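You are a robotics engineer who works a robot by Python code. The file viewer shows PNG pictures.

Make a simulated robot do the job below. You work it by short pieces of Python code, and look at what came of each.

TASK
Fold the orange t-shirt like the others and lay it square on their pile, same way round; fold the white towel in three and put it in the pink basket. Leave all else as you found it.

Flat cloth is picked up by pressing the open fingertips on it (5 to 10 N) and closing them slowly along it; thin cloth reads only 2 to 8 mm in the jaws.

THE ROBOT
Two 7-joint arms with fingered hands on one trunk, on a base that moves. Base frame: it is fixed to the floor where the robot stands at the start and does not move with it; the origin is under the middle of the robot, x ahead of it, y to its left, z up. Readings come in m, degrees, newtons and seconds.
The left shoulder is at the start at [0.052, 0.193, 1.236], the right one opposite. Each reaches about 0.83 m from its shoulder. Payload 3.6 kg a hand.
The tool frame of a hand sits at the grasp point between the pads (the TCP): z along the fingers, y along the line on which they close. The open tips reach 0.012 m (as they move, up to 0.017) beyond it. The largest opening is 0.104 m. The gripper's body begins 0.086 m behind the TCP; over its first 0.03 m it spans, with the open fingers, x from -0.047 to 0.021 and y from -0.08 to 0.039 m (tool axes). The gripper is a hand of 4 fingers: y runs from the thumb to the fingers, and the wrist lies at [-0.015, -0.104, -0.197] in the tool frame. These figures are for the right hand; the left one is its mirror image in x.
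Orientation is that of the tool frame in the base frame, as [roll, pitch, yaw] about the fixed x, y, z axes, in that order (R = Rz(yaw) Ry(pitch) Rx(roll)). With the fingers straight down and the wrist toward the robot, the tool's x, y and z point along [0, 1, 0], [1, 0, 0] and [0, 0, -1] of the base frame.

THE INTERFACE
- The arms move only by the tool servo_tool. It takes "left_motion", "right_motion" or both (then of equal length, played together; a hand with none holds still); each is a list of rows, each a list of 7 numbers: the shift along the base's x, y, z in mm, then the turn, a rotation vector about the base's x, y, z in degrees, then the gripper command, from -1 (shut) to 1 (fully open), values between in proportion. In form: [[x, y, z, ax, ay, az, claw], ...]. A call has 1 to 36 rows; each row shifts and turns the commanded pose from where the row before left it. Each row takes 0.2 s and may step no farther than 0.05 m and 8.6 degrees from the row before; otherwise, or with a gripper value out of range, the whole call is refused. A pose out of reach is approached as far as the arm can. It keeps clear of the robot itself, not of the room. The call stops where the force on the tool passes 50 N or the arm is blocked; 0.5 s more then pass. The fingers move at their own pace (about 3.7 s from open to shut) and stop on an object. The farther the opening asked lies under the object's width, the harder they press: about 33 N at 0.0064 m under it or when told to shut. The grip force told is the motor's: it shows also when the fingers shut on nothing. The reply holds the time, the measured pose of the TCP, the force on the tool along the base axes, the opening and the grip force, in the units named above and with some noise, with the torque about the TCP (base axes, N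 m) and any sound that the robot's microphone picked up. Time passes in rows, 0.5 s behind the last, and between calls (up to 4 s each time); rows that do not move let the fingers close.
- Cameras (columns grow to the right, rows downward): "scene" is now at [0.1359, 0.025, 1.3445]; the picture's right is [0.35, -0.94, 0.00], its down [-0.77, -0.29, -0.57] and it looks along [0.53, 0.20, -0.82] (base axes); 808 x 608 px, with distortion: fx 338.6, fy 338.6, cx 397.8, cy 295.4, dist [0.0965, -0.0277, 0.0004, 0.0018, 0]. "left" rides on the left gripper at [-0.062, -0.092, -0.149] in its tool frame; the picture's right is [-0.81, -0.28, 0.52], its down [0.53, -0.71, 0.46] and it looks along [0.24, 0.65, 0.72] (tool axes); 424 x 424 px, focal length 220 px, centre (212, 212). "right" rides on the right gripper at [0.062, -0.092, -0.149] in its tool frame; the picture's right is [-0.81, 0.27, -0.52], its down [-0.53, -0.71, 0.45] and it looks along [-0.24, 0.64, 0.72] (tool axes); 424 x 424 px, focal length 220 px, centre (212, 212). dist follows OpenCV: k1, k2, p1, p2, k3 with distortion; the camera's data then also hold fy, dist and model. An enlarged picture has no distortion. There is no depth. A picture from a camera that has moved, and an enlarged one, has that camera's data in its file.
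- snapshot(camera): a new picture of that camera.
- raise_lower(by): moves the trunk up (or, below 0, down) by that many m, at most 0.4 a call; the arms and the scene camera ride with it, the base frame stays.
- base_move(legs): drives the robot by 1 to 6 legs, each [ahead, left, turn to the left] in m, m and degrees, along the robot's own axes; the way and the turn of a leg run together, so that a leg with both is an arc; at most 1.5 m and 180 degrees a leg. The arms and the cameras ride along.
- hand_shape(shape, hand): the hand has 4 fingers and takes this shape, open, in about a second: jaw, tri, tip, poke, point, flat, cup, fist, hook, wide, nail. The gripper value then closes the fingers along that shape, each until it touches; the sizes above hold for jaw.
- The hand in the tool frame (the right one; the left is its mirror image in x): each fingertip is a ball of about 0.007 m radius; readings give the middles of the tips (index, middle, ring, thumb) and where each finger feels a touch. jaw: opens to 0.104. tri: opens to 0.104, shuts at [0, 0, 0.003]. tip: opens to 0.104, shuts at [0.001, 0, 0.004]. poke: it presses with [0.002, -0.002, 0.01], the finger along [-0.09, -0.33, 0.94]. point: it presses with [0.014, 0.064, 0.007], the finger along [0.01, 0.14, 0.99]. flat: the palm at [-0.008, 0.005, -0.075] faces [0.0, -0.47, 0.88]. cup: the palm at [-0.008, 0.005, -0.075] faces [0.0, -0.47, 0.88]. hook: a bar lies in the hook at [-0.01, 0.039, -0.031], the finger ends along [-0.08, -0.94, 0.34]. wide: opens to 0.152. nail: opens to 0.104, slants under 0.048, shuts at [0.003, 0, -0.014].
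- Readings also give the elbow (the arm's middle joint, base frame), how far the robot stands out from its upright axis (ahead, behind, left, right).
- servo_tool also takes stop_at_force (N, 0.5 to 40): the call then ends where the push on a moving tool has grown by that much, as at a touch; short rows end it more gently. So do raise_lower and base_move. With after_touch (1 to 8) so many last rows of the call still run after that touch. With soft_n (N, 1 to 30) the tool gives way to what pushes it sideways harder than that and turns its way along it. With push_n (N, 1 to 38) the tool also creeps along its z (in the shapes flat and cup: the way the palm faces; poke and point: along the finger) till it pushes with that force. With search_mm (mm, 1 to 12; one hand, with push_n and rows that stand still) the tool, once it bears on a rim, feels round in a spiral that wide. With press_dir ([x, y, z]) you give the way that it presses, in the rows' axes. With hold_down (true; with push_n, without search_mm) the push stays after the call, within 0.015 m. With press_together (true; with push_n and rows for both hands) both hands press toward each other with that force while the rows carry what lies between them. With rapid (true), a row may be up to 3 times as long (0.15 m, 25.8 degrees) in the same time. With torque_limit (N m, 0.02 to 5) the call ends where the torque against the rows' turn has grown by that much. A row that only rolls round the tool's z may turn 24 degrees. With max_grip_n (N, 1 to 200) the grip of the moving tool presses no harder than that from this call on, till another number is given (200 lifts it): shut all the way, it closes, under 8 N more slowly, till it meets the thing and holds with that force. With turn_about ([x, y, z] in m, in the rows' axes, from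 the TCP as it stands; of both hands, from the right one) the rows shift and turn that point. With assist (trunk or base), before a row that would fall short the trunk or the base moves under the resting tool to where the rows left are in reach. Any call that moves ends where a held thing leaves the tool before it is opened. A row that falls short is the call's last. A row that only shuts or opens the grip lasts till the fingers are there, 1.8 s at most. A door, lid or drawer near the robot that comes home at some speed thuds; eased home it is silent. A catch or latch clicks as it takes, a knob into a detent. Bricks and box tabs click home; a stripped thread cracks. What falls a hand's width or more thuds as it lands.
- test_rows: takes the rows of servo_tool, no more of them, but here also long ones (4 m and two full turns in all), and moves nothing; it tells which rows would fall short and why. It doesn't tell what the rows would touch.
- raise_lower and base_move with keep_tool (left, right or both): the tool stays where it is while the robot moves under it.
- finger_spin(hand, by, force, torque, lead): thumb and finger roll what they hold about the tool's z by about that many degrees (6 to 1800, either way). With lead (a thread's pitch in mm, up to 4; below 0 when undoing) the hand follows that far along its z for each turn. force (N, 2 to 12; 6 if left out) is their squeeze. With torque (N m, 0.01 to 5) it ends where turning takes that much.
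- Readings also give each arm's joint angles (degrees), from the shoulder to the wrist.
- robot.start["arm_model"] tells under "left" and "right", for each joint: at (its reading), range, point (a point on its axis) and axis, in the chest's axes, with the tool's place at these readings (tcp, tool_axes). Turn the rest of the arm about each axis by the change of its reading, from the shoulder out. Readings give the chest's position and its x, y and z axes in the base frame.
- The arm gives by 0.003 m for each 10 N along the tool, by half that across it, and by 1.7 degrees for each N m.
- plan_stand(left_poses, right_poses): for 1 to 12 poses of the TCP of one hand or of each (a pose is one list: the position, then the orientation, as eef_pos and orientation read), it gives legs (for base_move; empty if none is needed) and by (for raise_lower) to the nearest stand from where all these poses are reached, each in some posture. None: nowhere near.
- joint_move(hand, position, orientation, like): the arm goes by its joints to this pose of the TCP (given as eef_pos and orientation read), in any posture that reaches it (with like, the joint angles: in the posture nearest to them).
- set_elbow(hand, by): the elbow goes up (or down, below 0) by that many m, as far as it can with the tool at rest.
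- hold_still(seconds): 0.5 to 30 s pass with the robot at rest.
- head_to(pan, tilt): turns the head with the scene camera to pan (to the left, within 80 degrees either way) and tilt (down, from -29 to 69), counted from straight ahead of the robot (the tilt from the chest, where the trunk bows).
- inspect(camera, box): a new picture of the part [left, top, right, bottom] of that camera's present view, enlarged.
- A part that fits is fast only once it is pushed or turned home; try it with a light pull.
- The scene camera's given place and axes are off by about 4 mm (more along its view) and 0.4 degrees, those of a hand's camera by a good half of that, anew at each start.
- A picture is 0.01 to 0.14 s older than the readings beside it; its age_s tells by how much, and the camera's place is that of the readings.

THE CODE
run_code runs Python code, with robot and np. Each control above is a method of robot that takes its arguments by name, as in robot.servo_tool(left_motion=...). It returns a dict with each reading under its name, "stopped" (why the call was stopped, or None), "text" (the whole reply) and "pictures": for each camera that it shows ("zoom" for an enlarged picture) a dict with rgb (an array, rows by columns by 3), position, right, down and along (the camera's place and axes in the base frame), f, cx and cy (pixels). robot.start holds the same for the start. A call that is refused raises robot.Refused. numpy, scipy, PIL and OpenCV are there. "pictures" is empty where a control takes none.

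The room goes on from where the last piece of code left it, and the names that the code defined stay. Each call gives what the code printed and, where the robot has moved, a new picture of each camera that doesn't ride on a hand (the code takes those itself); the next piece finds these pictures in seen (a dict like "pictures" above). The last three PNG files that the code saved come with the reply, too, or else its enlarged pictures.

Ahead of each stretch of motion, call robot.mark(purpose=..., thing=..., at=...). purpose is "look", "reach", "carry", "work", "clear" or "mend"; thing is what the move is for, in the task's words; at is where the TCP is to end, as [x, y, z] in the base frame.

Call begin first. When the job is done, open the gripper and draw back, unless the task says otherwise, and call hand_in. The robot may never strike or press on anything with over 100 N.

Request:
begin()

```text
The code runs in /workdir/runs/start0.
time_s: 0.0
left_eef_pos: [0.5311, 0.2558, 0.929]
left_orientation: [-179.9, 0.0, 90.1]
left_ft_force: [0.0, 0.0, 0.0]
left_wrist_torque: [0.0, 0.0, 0.0]
left_width: 0.1037
left_finger_force: 0.1
left_shape: jaw
left_fingertips: [[-0.0059, 0.0582, 0.0029], [0.0112, 0.0589, 0.0043], [0.0281, 0.0597, 0.0001], [-0.0003, -0.0585, 0.0017]]
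left_joint angles: [42.2, 16.1, 1.8, 108.5, 15.9, -92.1, 3.5]
left_elbow: [0.185, 0.28, 0.967]
right_eef_pos: [0.3961, -0.2283, 1.015]
right_orientation: [-180.0, 0.0, 90.1]
right_ft_force: [0.0, 0.0, 0.0]
right_wrist_torque: [0.0, 0.0, 0.0]
right_width: 0.1037
right_finger_force: 0.1
right_shape: jaw
right_fingertips: [[0.0058, 0.0584, 0.0027], [-0.0112, 0.0589, 0.0042], [-0.0278, 0.0588, 0.0004], [-0.0001, -0.0583, 0.0018]]
right_joint angles: [49.6, 67.0, -27.6, 143.1, 47.4, -88.5, 57.6]
right_elbow: [0.138, -0.475, 1.131]
trunk travel left (down, up): [-0.464, 0.072]
robot x, y, heading: [-0.0004, 0.0018, -0.1]
stands out: [0.61, 0.26, 0.34, 0.55]
chest position: [0.0332, -0.0, 1.2437]
chest axes: [[0.9314, 0.0, -0.3641], [0.0, 1.0, 0.0], [0.3641, 0.0, 0.9314]]
head pan, tilt: [20.2, 55.6]
at 0 s; pictures: scene
```

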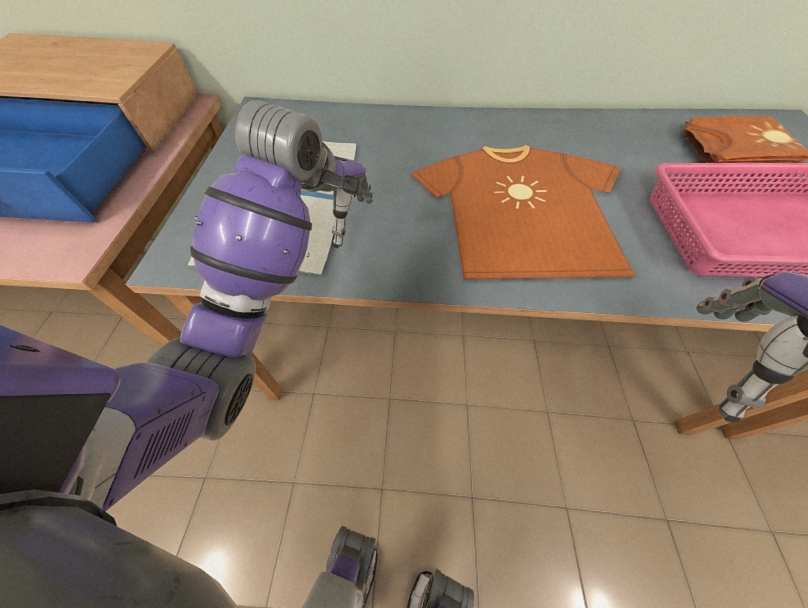

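```python
import numpy as np, cv2
from PIL import Image
print(robot.start.keys())
p=robot.start['pictures']['scene']
print({k:v for k,v in p.items() if k!='rgb'})
print(robot.start['arm_model'])
r=robot.inspect(camera='scene',box=[660,90,808,200]); 
print(r['text'])
Image.fromarray(r['pictures']['zoom']['rgb']).save('a.png')
r=robot.inspect(camera='scene',box=[390,110,660,310]); 
Image.fromarray(r['pictures']['zoom']['rgb']).save('b.png')
r=robot.inspect(camera='scene',box=[160,100,420,310]); 
Image.fromarray(r['pictures']['zoom']['rgb']).save('c.png')
```

```text
dict_keys(['stopped', 'text', 'time_s', 'left_eef_pos', 'left_orientation', 'left_ft_force', 'left_wrist_torque', 'left_width', 'left_finger_force', 'left_shape', 'left_fingertips', 'left_joint angles', 'left_elbow', 'right_eef_pos', 'right_orientation', 'right_ft_force', 'right_wrist_torque', 'right_width', 'right_finger_force', 'right_shape', 'right_fingertips', 'right_joint angles', 'right_elbow', 'trunk travel left (down, up)', 'robot x, y, heading', 'stands out', 'chest position', 'chest axes', 'head pan, tilt', 'pictures', 'arm_model'])
{'position': array([0.1359, 0.025 , 1.3445]), 'right': array([ 0.3457, -0.9384,  0.    ]), 'down': array([-0.7738, -0.2851, -0.5656]), 'along': array([ 0.5308,  0.1955, -0.8247]), 'f': 338.6, 'cx': 397.8, 'cy': 295.4, 'fy': 338.6, 'dist': array([ 0.0965, -0.0277,  0.0004,  0.0018,  0.    ]), 'model': 'radial', 'age_s': 0.039}
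{'left': {'at': [42.16, 16.07, 1.76, 108.45, 15.88, -92.09, 3.46], 'range': [[-66.0, 170.0], [-23.0, 147.0], [-147.0, 147.0], [2.0, 144.0], [-164.0, 164.0], [-115.0, 115.0], [-172.0, 172.0]], 'point': [[0.02, 0.1246, 0.0], [0.02, 0.1926, 0.0], [0.0804, 0.2185, -0.0667], [0.2427, 0.2799, -0.2025], [0.3128, 0.2823, -0.136], [0.4094, 0.2706, 0.034], [0.4562, 0.2706, 0.0051]], 'axis': [[0.0, -1.0, 0.0], [0.7413, 0.0, 0.6712], [-0.645, -0.2769, 0.7123], [0.2085, -0.9605, -0.1846], [-0.4933, 0.0597, -0.8678], [-0.0305, -0.9982, -0.0513], [-0.8507, -0.001, 0.5256]], 'slides': [False, False, False, False, False, False, False], 'tcp': [0.5783, 0.2558, -0.1119], 'tool_axes': [[-0.0012, 1.0, -0.0001], [0.9317, 0.0011, 0.3631], [0.3631, 0.0004, -0.9317]]}, 'right': {'at': [49.6, 67.04, -27.57, 143.07, 47.45, -88.51, 57.59], 'range': [[-66.0, 170.0], [-23.0, 147.0], [-147.0, 147.0], [2.0, 144.0], [-164.0, 164.0], [-115.0, 115.0], [-172.0, 172.0]], 'point': [[0.02, -0.1246, 0.0], [0.02, -0.1926, 0.0], [0.0478, -0.2788, -0.0237], [0.1389, -0.4746, -0.0672], [0.1929, -0.4087, -0.0217], [0.2522, -0.2433, 0.0648], [0.299, -0.2433, 0.0359]], 'axis': [[0.0, -1.0, 0.0], [-0.6481, 0.0, -0.7615], [0.297, -0.9208, -0.2528], [-0.3215, -0.3457, 0.8815], [0.3027, 0.8446, 0.4417], [0.4435, -0.535, 0.7191], [0.8512, 0.0001, -0.5249]], 'slides': [False, False, False, False, False, False, False], 'tcp': [0.4213, -0.2283, -0.0809], 'tool_axes': [[-0.0007, 1.0, -0.0009], [0.9314, 0.001, 0.3639], [0.3639, -0.0006, -0.9314]]}}
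5.81 times; it has an f, cx and cy of its own
at 0 s; pictures: a.png, b.png, c.png
```

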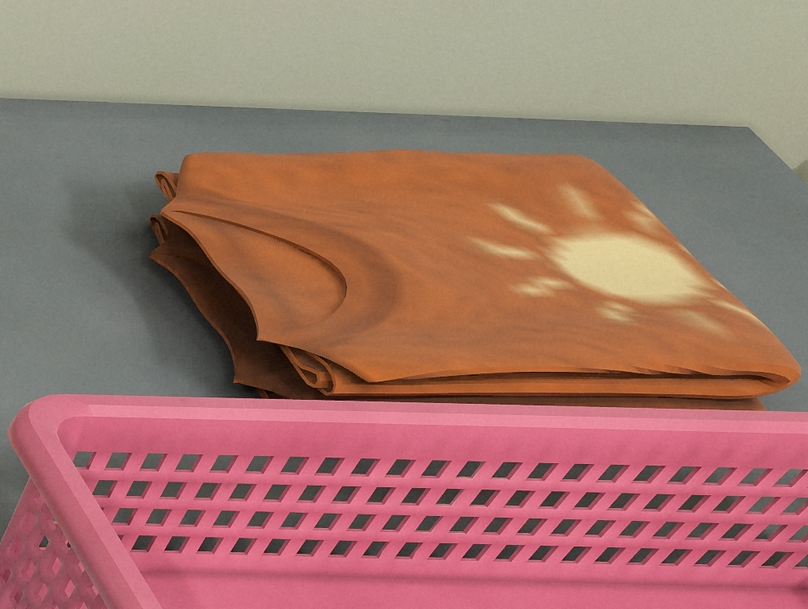

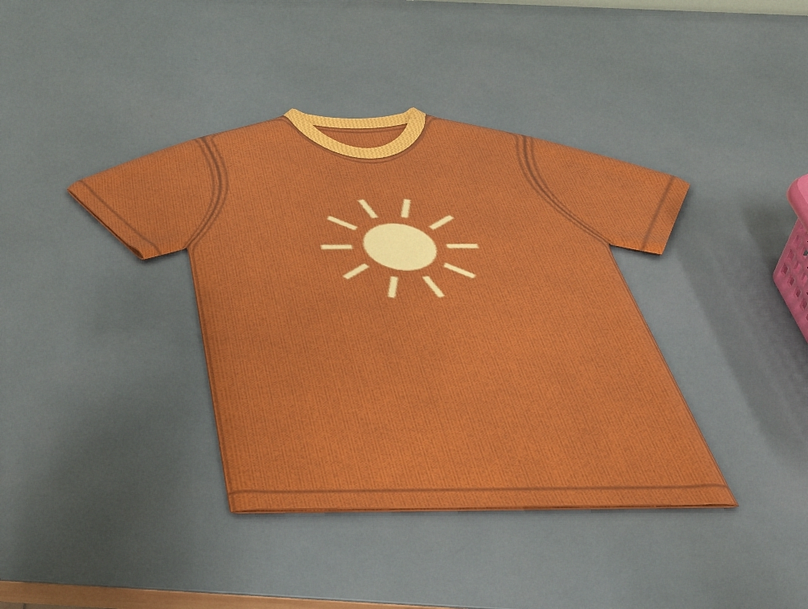

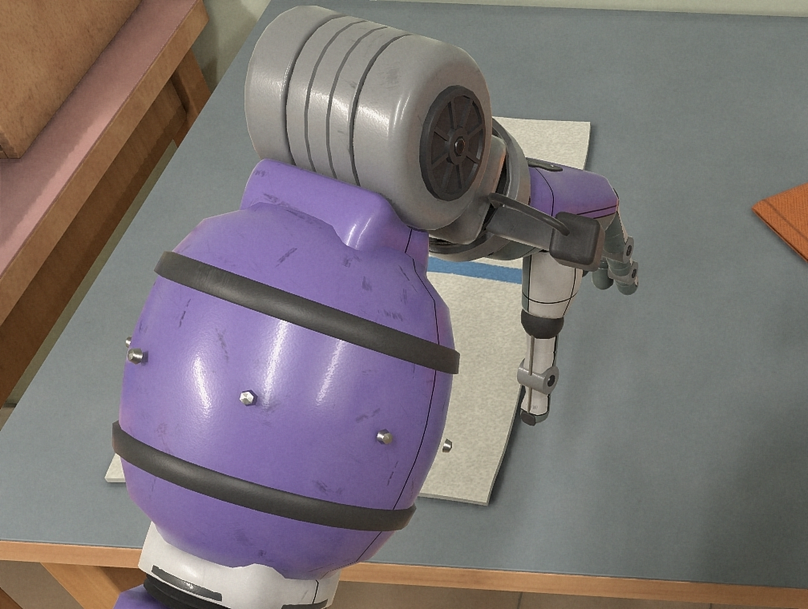

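```python
def save(p,n,s=1):
    im=Image.fromarray(p['rgb'])
    if s!=1: im=im.resize((int(im.width*s),int(im.height*s)),Image.LANCZOS)
    im.save(n)
L0=robot.snapshot(camera='left')['pictures']['left']
R0=robot.snapshot(camera='right')['pictures']['right']
S0=robot.snapshot(camera='scene')['pictures']['scene']
save(L0,'a.png',2);save(R0,'b.png',2);save(S0,'c.png',2)
for p in (L0,R0): print({k:v for k,v in p.items() if k!='rgb'})
```

```text
{'position': array([0.4399, 0.194 , 1.0788]), 'right': array([-0.275 , -0.81  , -0.5179]), 'down': array([-0.7146,  0.5327, -0.4535]), 'along': array([ 0.6432,  0.2453, -0.7253]), 'f': 219.5, 'cx': 212.0, 'cy': 212.0, 'age_s': 0.056}
{'position': array([ 0.304 , -0.1668,  1.1636]), 'right': array([ 0.2764, -0.8103,  0.5167]), 'down': array([-0.7133, -0.5333, -0.4547]), 'along': array([ 0.6441, -0.2429, -0.7255]), 'f': 219.5, 'cx': 212.0, 'cy': 212.0, 'age_s': 0.024}
at 0 s; pictures: a.png, b.png, c.png
```

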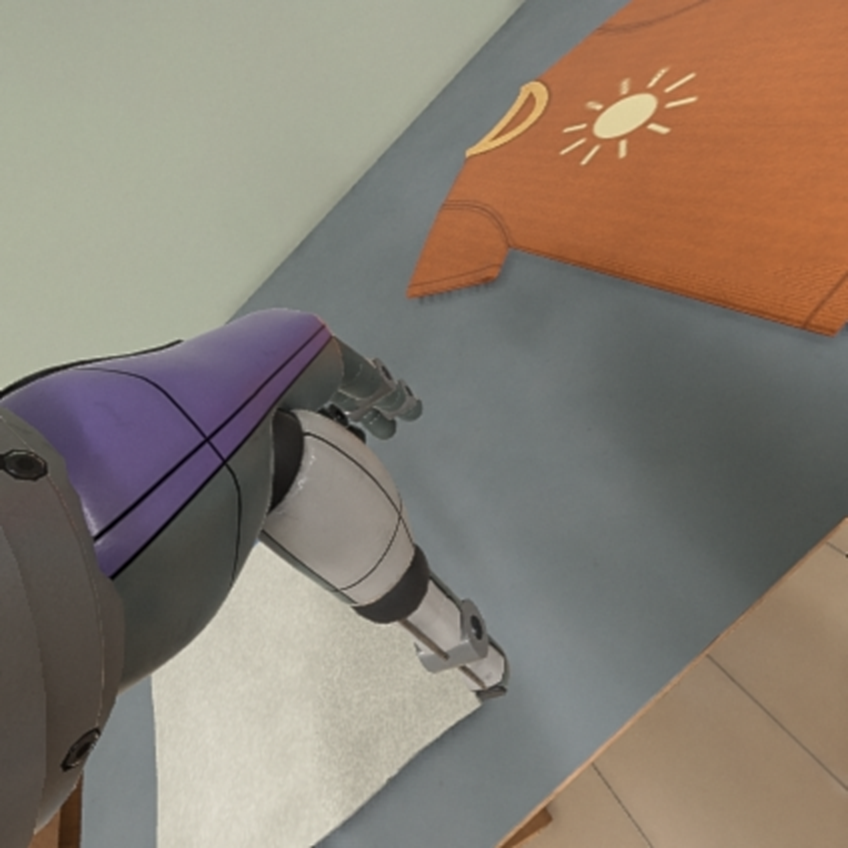

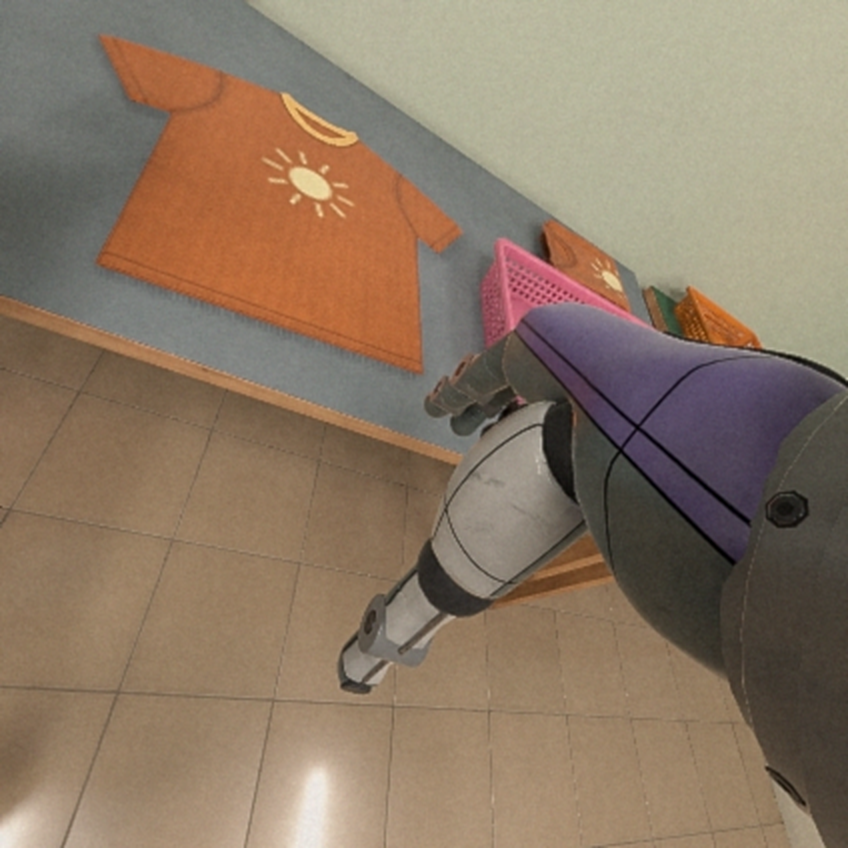

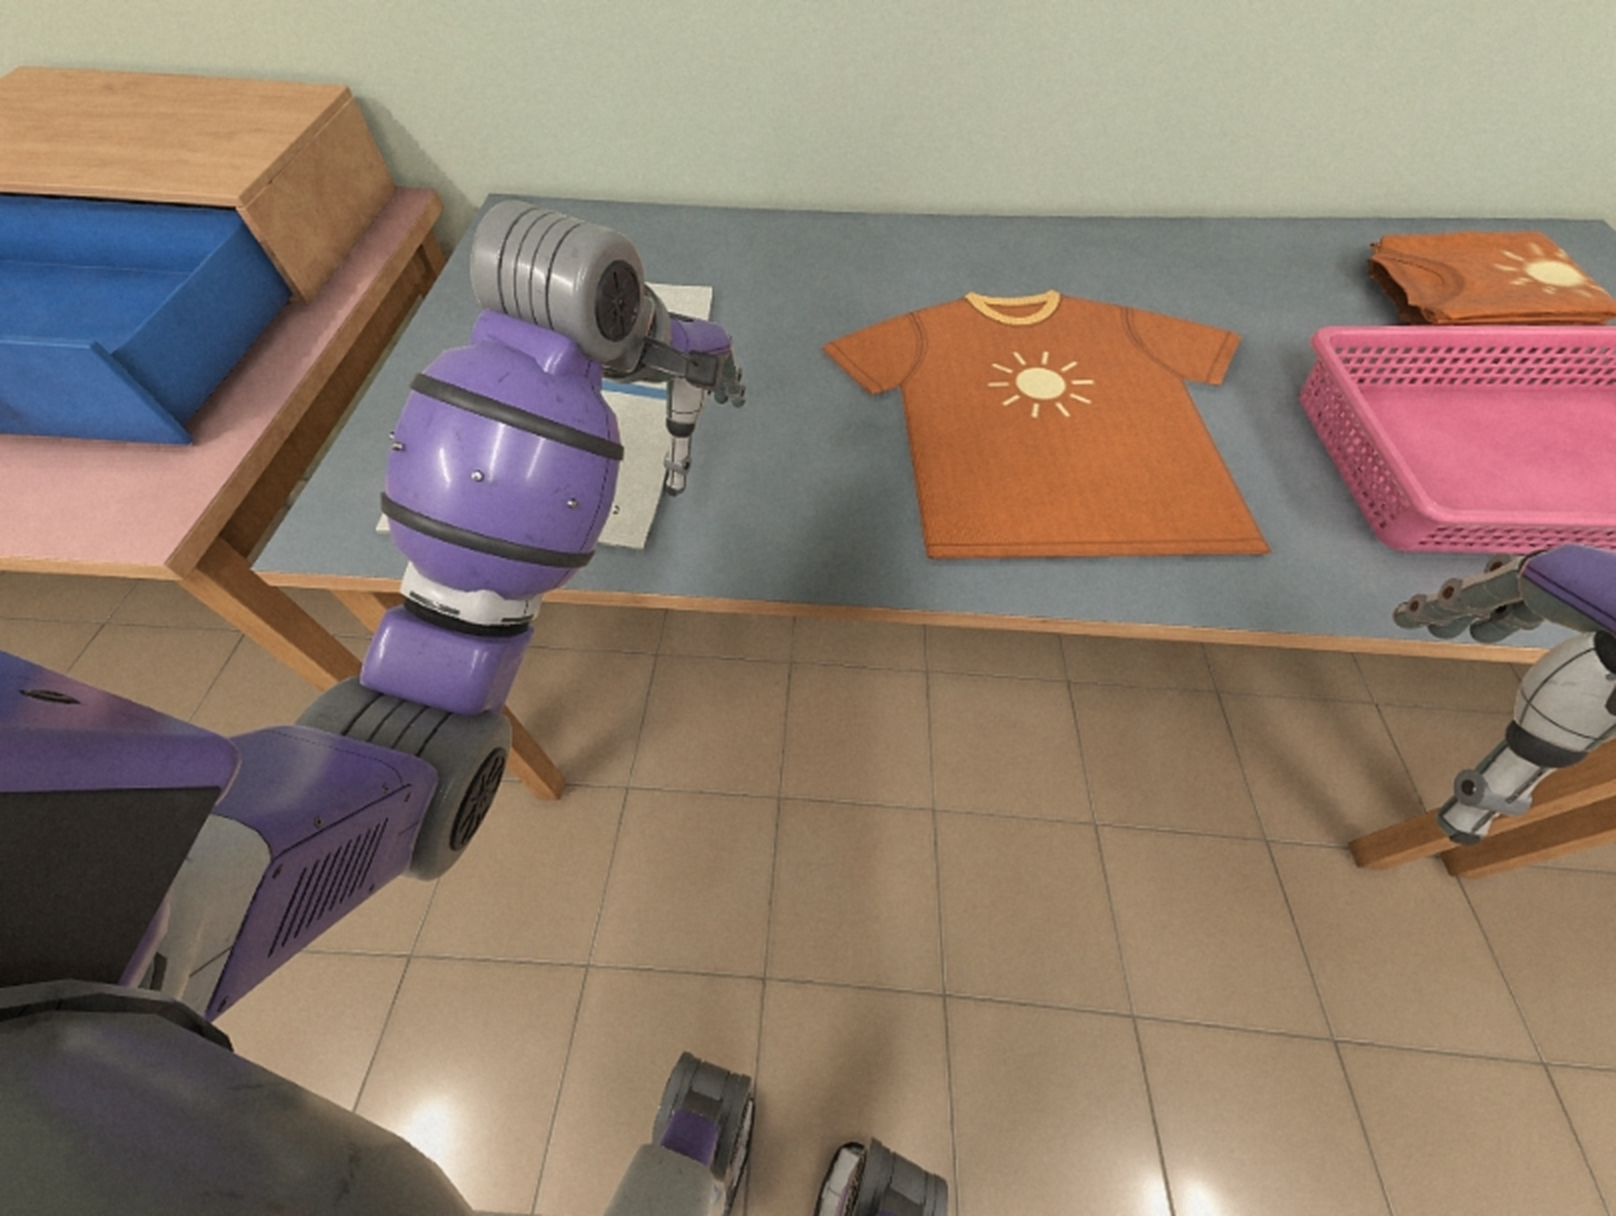

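```python
def ray(p,u,v):
    if 'dist' in p and p['dist'] is not None and np.any(np.array(p['dist'])!=0):
        K=np.array([[p['f'],0,p['cx']],[0,p.get('fy',p['f']),p['cy']],[0,0,1]])
        x,y=cv2.undistortPointsIter(np.array([[[u,v]]],float),K,np.array(p['dist'],float),None,None,(3,100,1e-9))[0,0]
    else:
        x=(u-p['cx'])/p['f'];y=(v-p['cy'])/p.get('fy',p['f'])
    d=x*np.array(p['right'])+y*np.array(p['down'])+np.array(p['along'])
    return np.array(p['position']),d/np.linalg.norm(d)
def onz(p,u,v,z):
    o,d=ray(p,u,v);return o+d*(z-o[2])/d[2]
def proj(p,P):
    P=np.atleast_2d(np.array(P,float))-np.array(p['position'])
    c=np.stack([P@np.array(p['right']),P@np.array(p['down']),P@np.array(p['along'])],1)
    x=c[:,0]/c[:,2];y=c[:,1]/c[:,2]
    if 'dist' in p and p['dist'] is not None:
        k1,k2,p1,p2,k3=p['dist'];r2=x*x+y*y
        g=1+k1*r2+k2*r2**2+k3*r2**3
        x,y=x*g+2*p1*x*y+p2*(r2+2*x*x),y*g+p1*(r2+2*y*y)+2*p2*x*y
    return np.stack([p['f']*x+p['cx'],p.get('fy',p['f'])*y+p['cy']],1)
def tri(obs):
    A=np.zeros((3,3));b=np.zeros(3);rs=[]
    for p,u,v in obs:
        o,d=ray(p,u,v);M=np.eye(3)-np.outer(d,d);A+=M;b+=M@o;rs.append((o,M))
    X=np.linalg.solve(A,b)
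    return X,[round(float(np.linalg.norm(M@(X-o))),4) for o,M in rs]
np.set_printoptions(precision=4,suppress=True)
h=lambda u,v:(u/2-0.25,v/2-0.25)
print('sun',tri([(S0,*h(1040,383)),(L0,*h(625,115)),(R0,*h(309,183))]))
print('hemL',tri([(S0,*h(928,557)),(L0,*h(835,335)),(R0,*h(97,264))]))
print('hemR',tri([(S0,*h(1271,553)),(R0,*h(422,373))]))
print('slvL',tri([(S0,*h(823,348)),(L0,*h(408,297)),(R0,*h(100,36))]))
print('slvR',tri([(S0,*h(1241,336)),(R0,*h(463,232))]))
print('pile sun',tri([(S0,*h(1554,273)),(R0,*h(610,278))]))
print('basket',tri([(S0,*h(1318,331)),(R0,*h(500,240))]))
```

```text
sun (array([ 0.8627, -0.0144,  0.8101]), [0.002, 0.0026, 0.0008])
hemL (array([0.5681, 0.0435, 0.8063]), [0.0014, 0.0014, 0.0001])
hemR (array([ 0.677 , -0.2571,  0.8141]), [0.002, 0.002])
slvL (array([0.8428, 0.2499, 0.8084]), [0.002, 0.0016, 0.0004])
slvR (array([ 1.0165, -0.2246,  0.8135]), [0.001, 0.001])
pile sun (array([ 1.1561, -0.5154,  0.8615]), [0.0016, 0.0016])
basket (array([ 0.9491, -0.2694,  0.8731]), [0.0006, 0.0006])
at 0 s; pictures: none, as the robot has not moved
```

```python
ZT=0.805
for n,uv in dict(FL=(252,571),FM=(900,612),FR=(1500,650),BL=(490,194),BR=(1602,221),tFL=(376,531),tFR=(644,549),tBR=(712,286)).items():
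    print(n,onz(S0,*h(*uv),ZT))
def ortho(p,z,o,ex,ey,ur,vr,res=0.002):
    # picture right = ex (u), picture up = ey (v)
    us=np.arange(ur[0],ur[1],res);vs=np.arange(vr[1],vr[0],-res)
    U,V=np.meshgrid(us,vs)
    P=np.array(o)[None,:]+U.reshape(-1,1)*np.array(ex)+V.reshape(-1,1)*np.array(ey);P[:,2]=z
    q=proj(p,P).astype(np.float32)
    front=((P-np.array(p['position']))@np.array(p['along']))>0.05
    q[~front]=-10
    return cv2.remap(p['rgb'],q[:,0].reshape(U.shape),q[:,1].reshape(U.shape),cv2.INTER_CUBIC)
im=ortho(S0,ZT,[0,0,0],[0,-1,0],[1,0,0],(-1,0.9),(0,1.5))
Image.fromarray(im).save('a.png')
```

```text
FL [0.3274 0.6433 0.805 ]
FM [0.4948 0.0527 0.805 ]
FR [ 0.6341 -0.4322  0.805 ]
BL [1.0078 0.8416 0.805 ]
BR [ 1.4355 -0.6626  0.805 ]
tFL [0.4067 0.5717 0.805 ]
tFR [0.4787 0.3142 0.805 ]
tBR [0.9167 0.4351 0.805 ]
at 0 s; pictures: a.png
```

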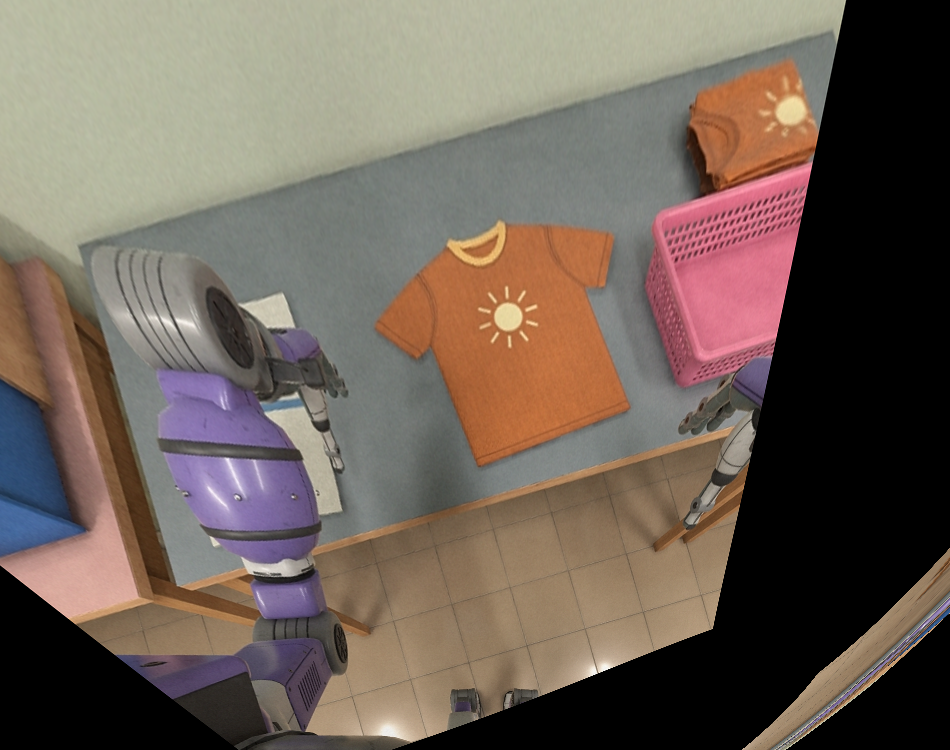

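```python
robot.mark(purpose='look',thing='pile of folded t-shirts',at=[0.396,-0.228,1.015])
r=robot.head_to(pan=-22,tilt=38)
print(r['text'])
S1=robot.snapshot(camera='scene')['pictures']['scene']
c=proj(S1,[1.15,-0.48,0.85])[0];print(c)
Z1=robot.inspect(camera='scene',box=[int(c[0]-67),int(c[1]-50),int(c[0]+67),int(c[1]+50)])['pictures']['zoom']
save(Z1,'a.png',2)
```

```text
time_s: 1.5
left_eef_pos: [0.5311, 0.2558, 0.929]
left_orientation: [-179.9, 0.0, 90.1]
left_ft_force: [0.1, 0.0, 0.1]
left_wrist_torque: [0.01, 0.02, 0.0]
left_width: 0.1037
left_finger_force: 0.0
left_shape: jaw
left_fingertips: [[-0.0059, 0.0582, 0.0029], [0.0112, 0.0589, 0.0043], [0.0281, 0.0597, 0.0001], [-0.0003, -0.0585, 0.0017]]
left_joint angles: [42.2, 16.1, 1.8, 108.4, 15.9, -92.1, 3.5]
left_elbow: [0.185, 0.28, 0.967]
right_eef_pos: [0.3961, -0.2283, 1.015]
right_orientation: [-180.0, 0.0, 90.1]
right_ft_force: [0.1, -0.2, 0.1]
right_wrist_torque: [0.02, 0.02, 0.01]
right_width: 0.1037
right_finger_force: 0.0
right_shape: jaw
right_fingertips: [[0.0058, 0.0584, 0.0027], [-0.0112, 0.0589, 0.0042], [-0.0278, 0.0588, 0.0004], [-0.0001, -0.0583, 0.0018]]
right_joint angles: [49.6, 67.0, -27.6, 143.1, 47.5, -88.5, 57.6]
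right_elbow: [0.138, -0.475, 1.131]
trunk travel left (down, up): [-0.464, 0.072]
robot x, y, heading: [-0.0004, 0.0018, -0.1]
stands out: [0.61, 0.26, 0.34, 0.55]
chest position: [0.0332, -0.0, 1.2437]
chest axes: [[0.9314, 0.0, -0.3641], [0.0, 1.0, 0.0], [0.3641, 0.0, 0.9314]]
head pan, tilt: [-22.0, 38.1]
[409.5791 218.581 ]
at 1 s; pictures: scene, a.png
```

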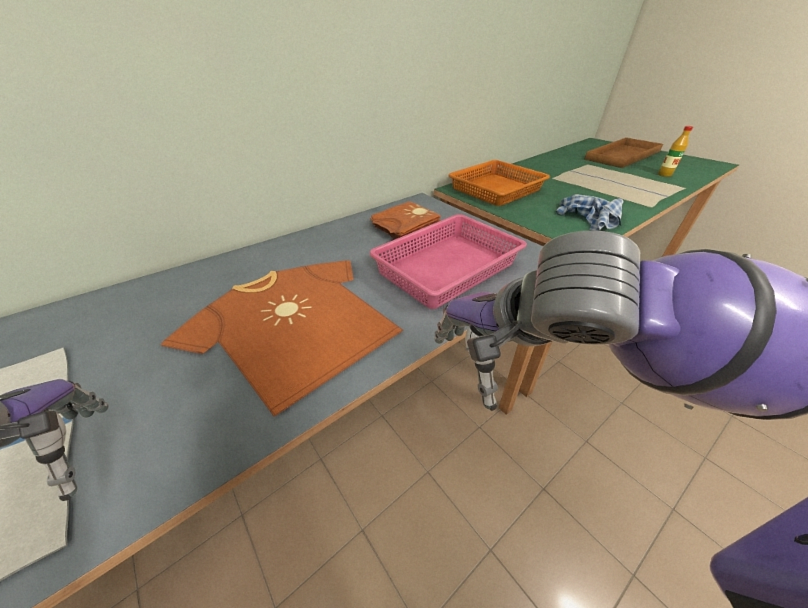

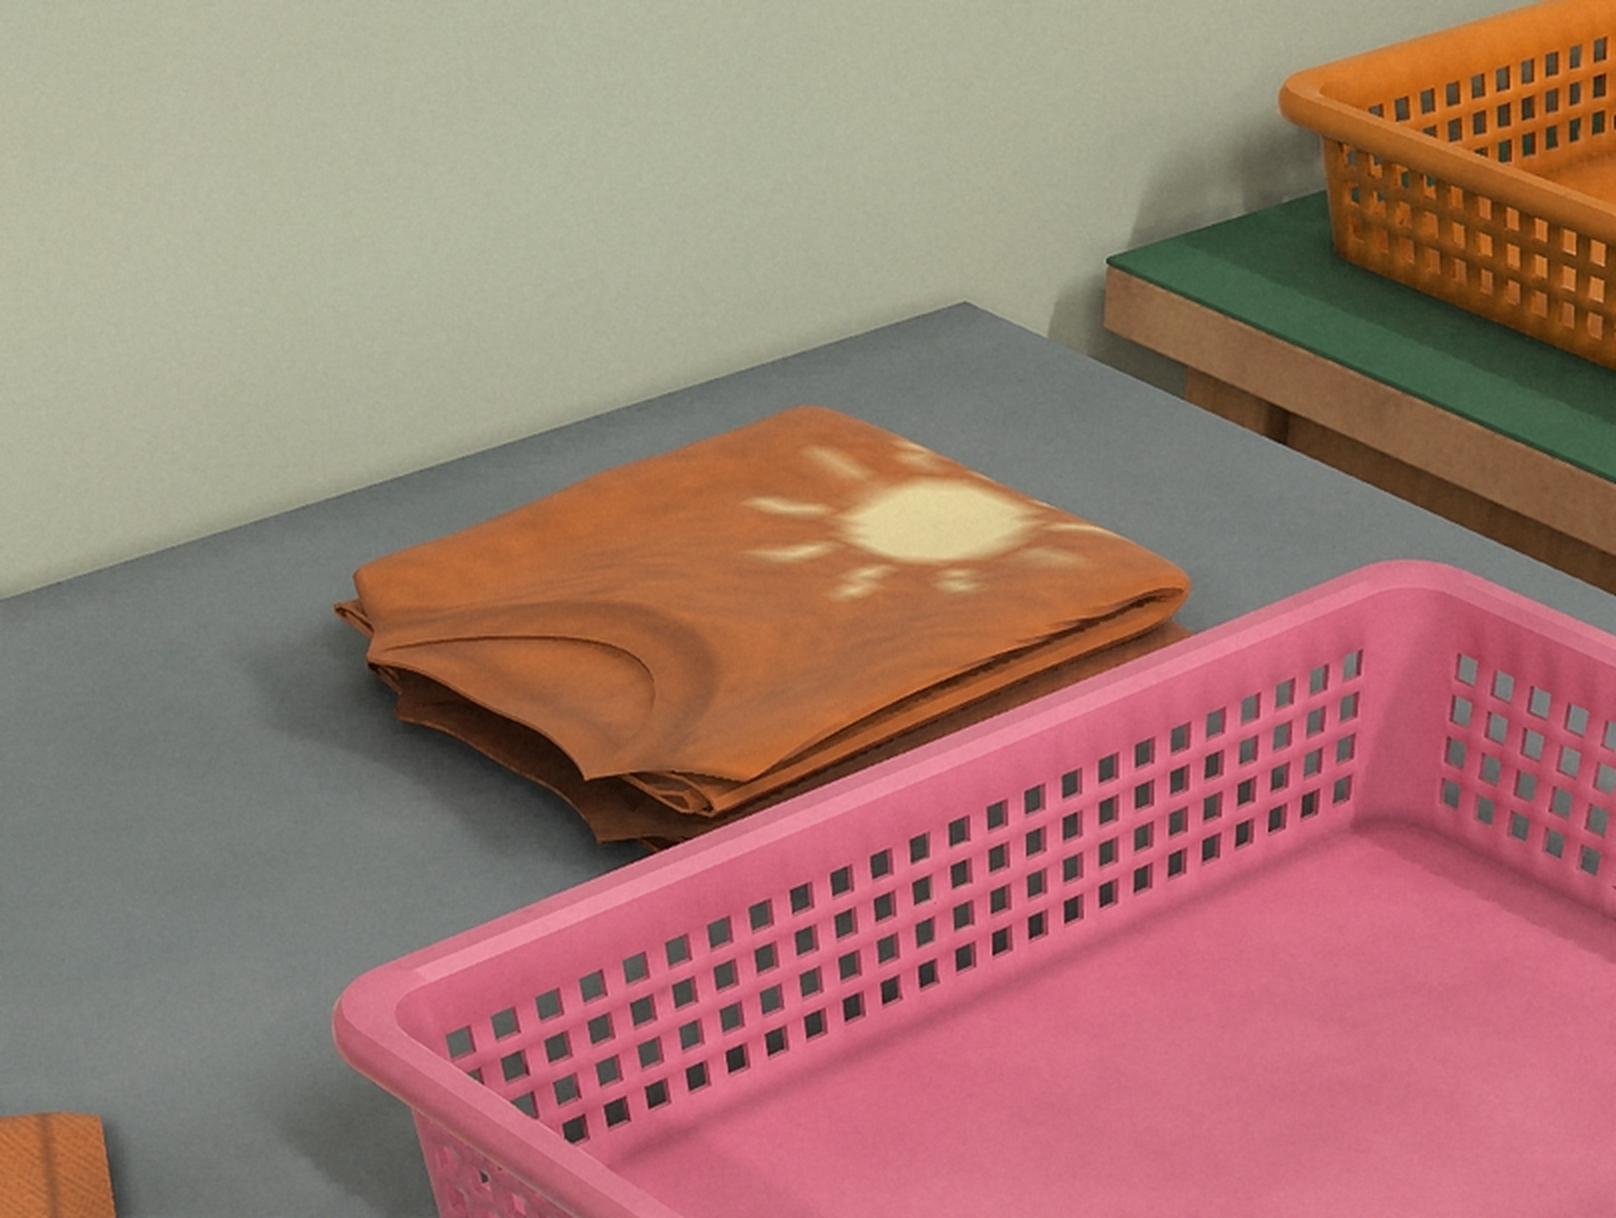

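```python
Z2=robot.inspect(camera='scene',box=[520,110,750,250])['pictures']['zoom'];save(Z2,'a.png')
Z3=robot.inspect(camera='scene',box=[360,190,540,320])['pictures']['zoom'];save(Z3,'b.png')
print(S1['rgb'][178:183,620:630].mean((0,1)),S1['rgb'][500:540,10:40].mean((0,1)),S1['rgb'][360:375,20:50].mean((0,1)))
TH=np.radians(15.9);EA=np.array([np.cos(TH),np.sin(TH),0]);EB=np.array([-np.sin(TH),np.cos(TH),0]);EZ=np.array([0,0,1.])
def W(a,b,z=ZT): return a*EA+b*EB+z*EZ
def T(P): P=np.array(P);return np.array([P@EA,P@EB,P[...,2]]).T
def topmap(p,z,ar,br,res=0.001,grid=0.05):
    im=ortho(p,z,[0,0,0],-EB,EA,(-br[1],-br[0]),ar,res).copy()
    if grid:
        ov=im.copy()
        for a in np.arange(np.ceil(ar[0]/grid)*grid,ar[1],grid):
            y=int(round((ar[1]-a)/res));cv2.line(ov,(0,y),(im.shape[1],y),(255,255,255),1);cv2.putText(im,'%.2f'%a,(2,y-2),0,0.4,(255,255,0),1);cv2.putText(ov,'%.2f'%a,(2,y-2),0,0.4,(255,255,0),1)
        for b in np.arange(np.ceil(br[0]/grid)*grid,br[1],grid):
            x=int(round((br[1]-b)/res));cv2.line(ov,(x,0),(x,im.shape[0]),(255,255,255),1);cv2.putText(im,'%.2f'%b,(x+1,12),0,0.4,(255,255,0),1);cv2.putText(ov,'%.2f'%b,(x+1,12),0,0.4,(255,255,0),1)
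        im=cv2.addWeighted(im,0.75,ov,0.25,0)
    return im
Image.fromarray(topmap(Z1,0.855,(0.8,1.2),(-1.0,-0.5),0.0005)).save('c.png')
```

```text
[193.8  180.86 150.7 ] [181.9167 175.8542 156.2167] [199.56   194.8089 175.2133]
at 1 s; pictures: a.png, b.png, c.png
```

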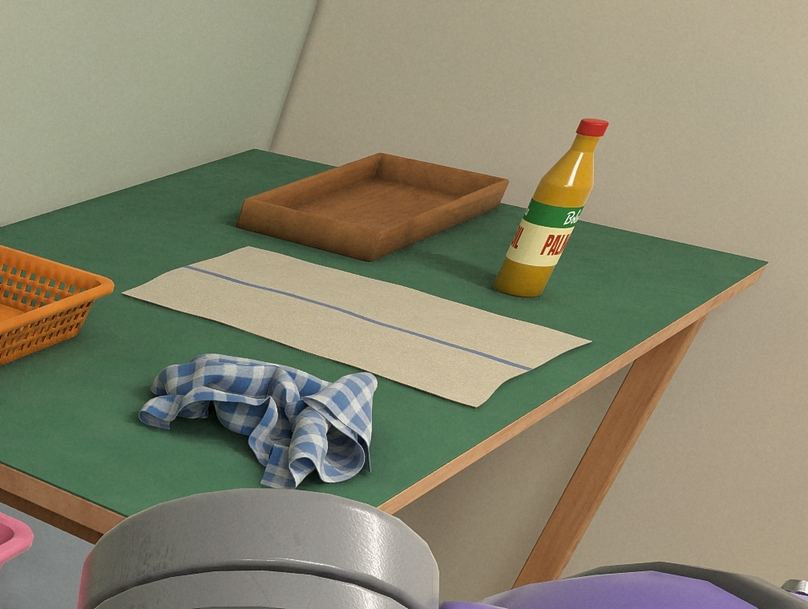

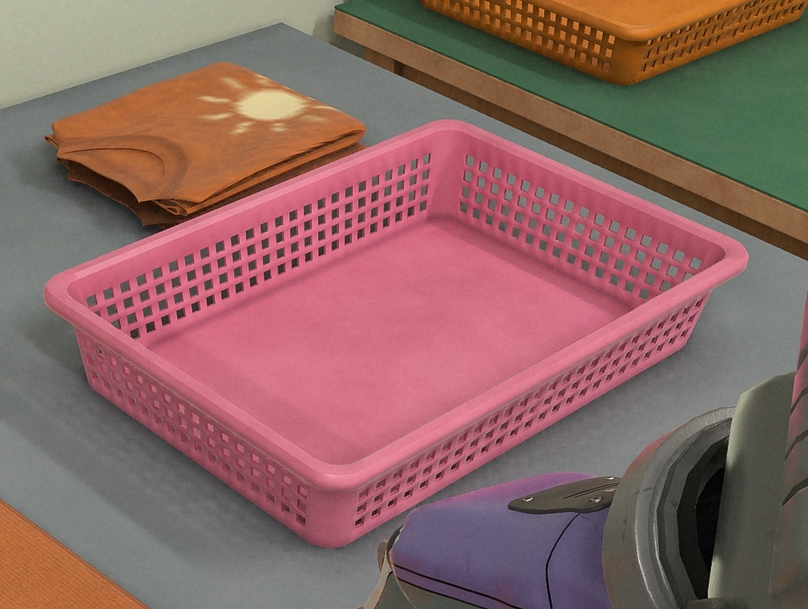

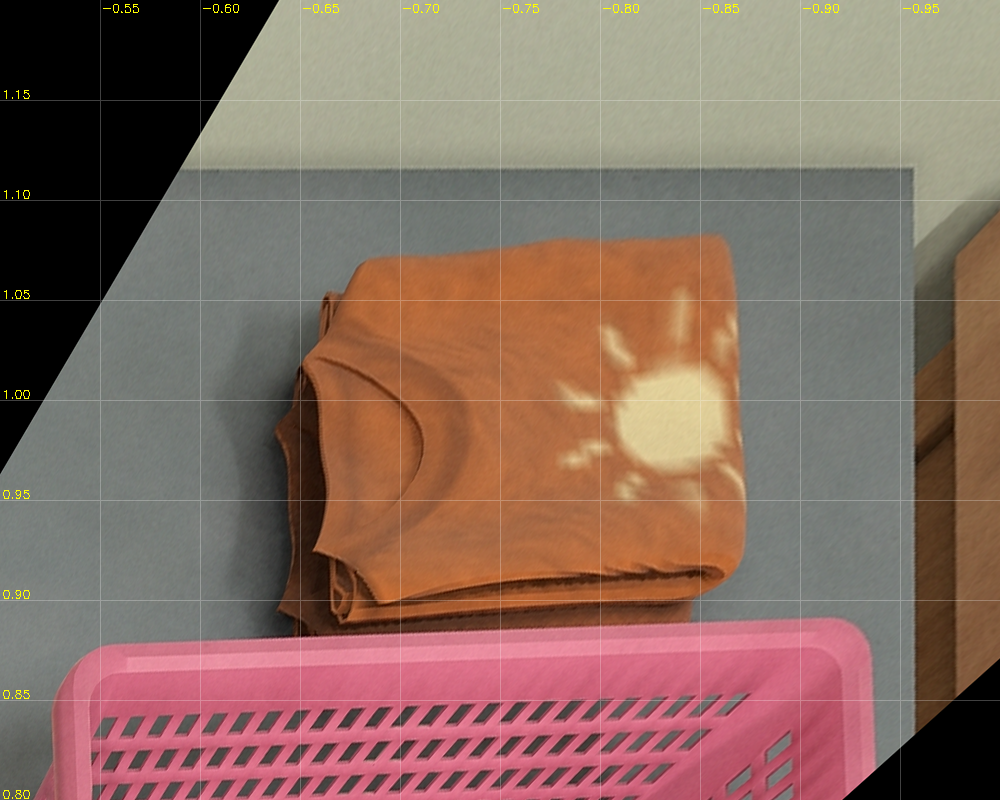

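```python
c=proj(S1,W(0.78,-0.27))[0];print(c)
Z4=robot.inspect(camera='scene',box=[150,235,420,430])['pictures']['zoom']
Image.fromarray(topmap(Z4,0.808,(0.45,1.1),(-0.6,0.1),0.0007)).save('a.png')
Image.fromarray(topmap(Z3,0.873,(0.45,1.1),(-1.05,-0.4),0.001)).save('b.png')
Z5=robot.inspect(camera='scene',box=[240,380,320,440])['pictures']['zoom'];save(Z5,'c.png')
```

```text
[301.0015 317.5576]
at 1 s; pictures: a.png, b.png, c.png
```

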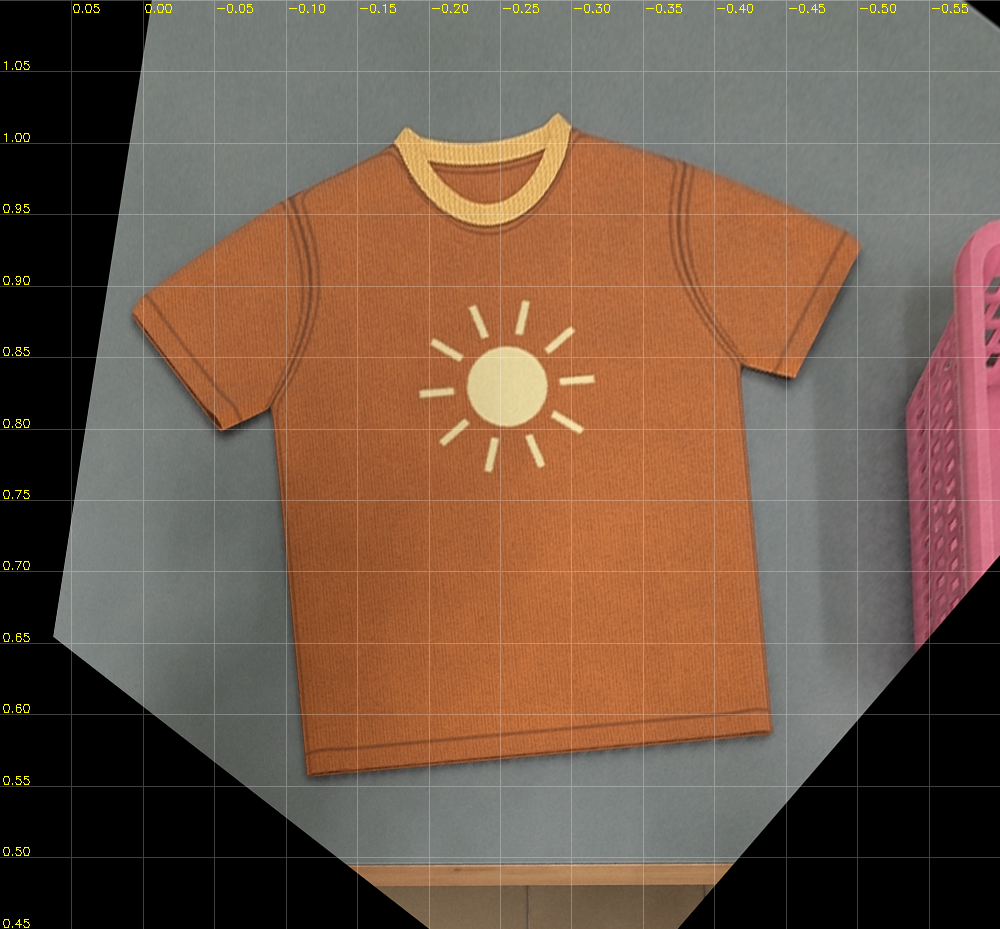

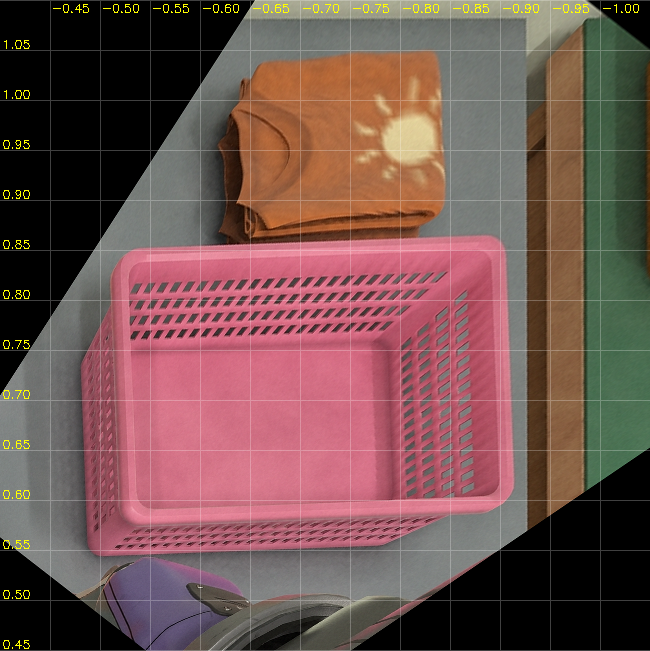

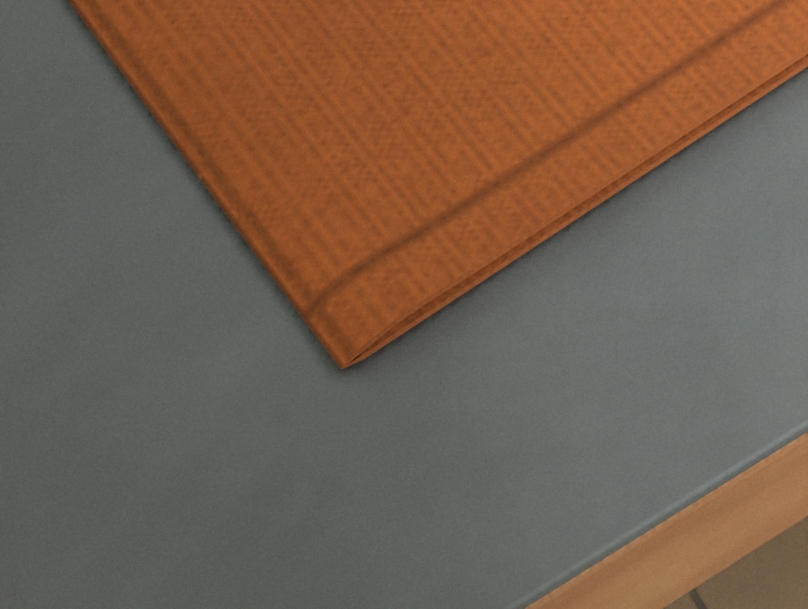

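```python
from scipy.spatial.transform import Rotation as Rot
R0d=np.array([[0,1,0],[1,0,0],[0,0,-1.]]).T
def Rt(yaw=0,tilt=0,roll=0):
    # yaw: heading of tool y relative to table depth axis (deg, + left); tilt: fingers point forward (along tool-y heading); roll about tool-y heading
    return Rot.from_euler('z',np.degrees(TH)+yaw,degrees=True).as_matrix()@Rot.from_euler('x',roll,degrees=True).as_matrix()@Rot.from_euler('y',-tilt,degrees=True).as_matrix()@R0d
def pose6(P,R): return list(map(float,P))+list(map(float,Rot.from_matrix(R).as_euler('xyz',degrees=True)))
for a in (0.9,1.0,1.05,1.1,1.15,1.2):
    r=robot.plan_stand(left_poses=[pose6(W(a,-0.12,0.82),Rt())],right_poses=[pose6(W(a,-0.43,0.82),Rt())])
    print(a,r['text'])
print(r.keys())
```

```text
0.9 legs: [[0.375, 0.0, 0.0]]
by: -0.1
1.0 legs: [[0.45, 0.0, 0.0]]
by: -0.1
1.05 legs: [[0.525, -0.15, 0.0]]
by: -0.1
1.1 legs: [[0.525, 0.0, 0.0], [0.0, 0.0, 15.0]]
by: -0.1
1.15 legs: [[0.525, -0.15, 0.0], [0.0, 0.0, 15.0]]
by: -0.2
1.2 legs: [[0.525, 0.0, 0.0], [0.0, 0.0, 15.0]]
by: -0.1
dict_keys(['stopped', 'text', 'legs', 'by', 'pictures'])
at 1 s; pictures: scene
```

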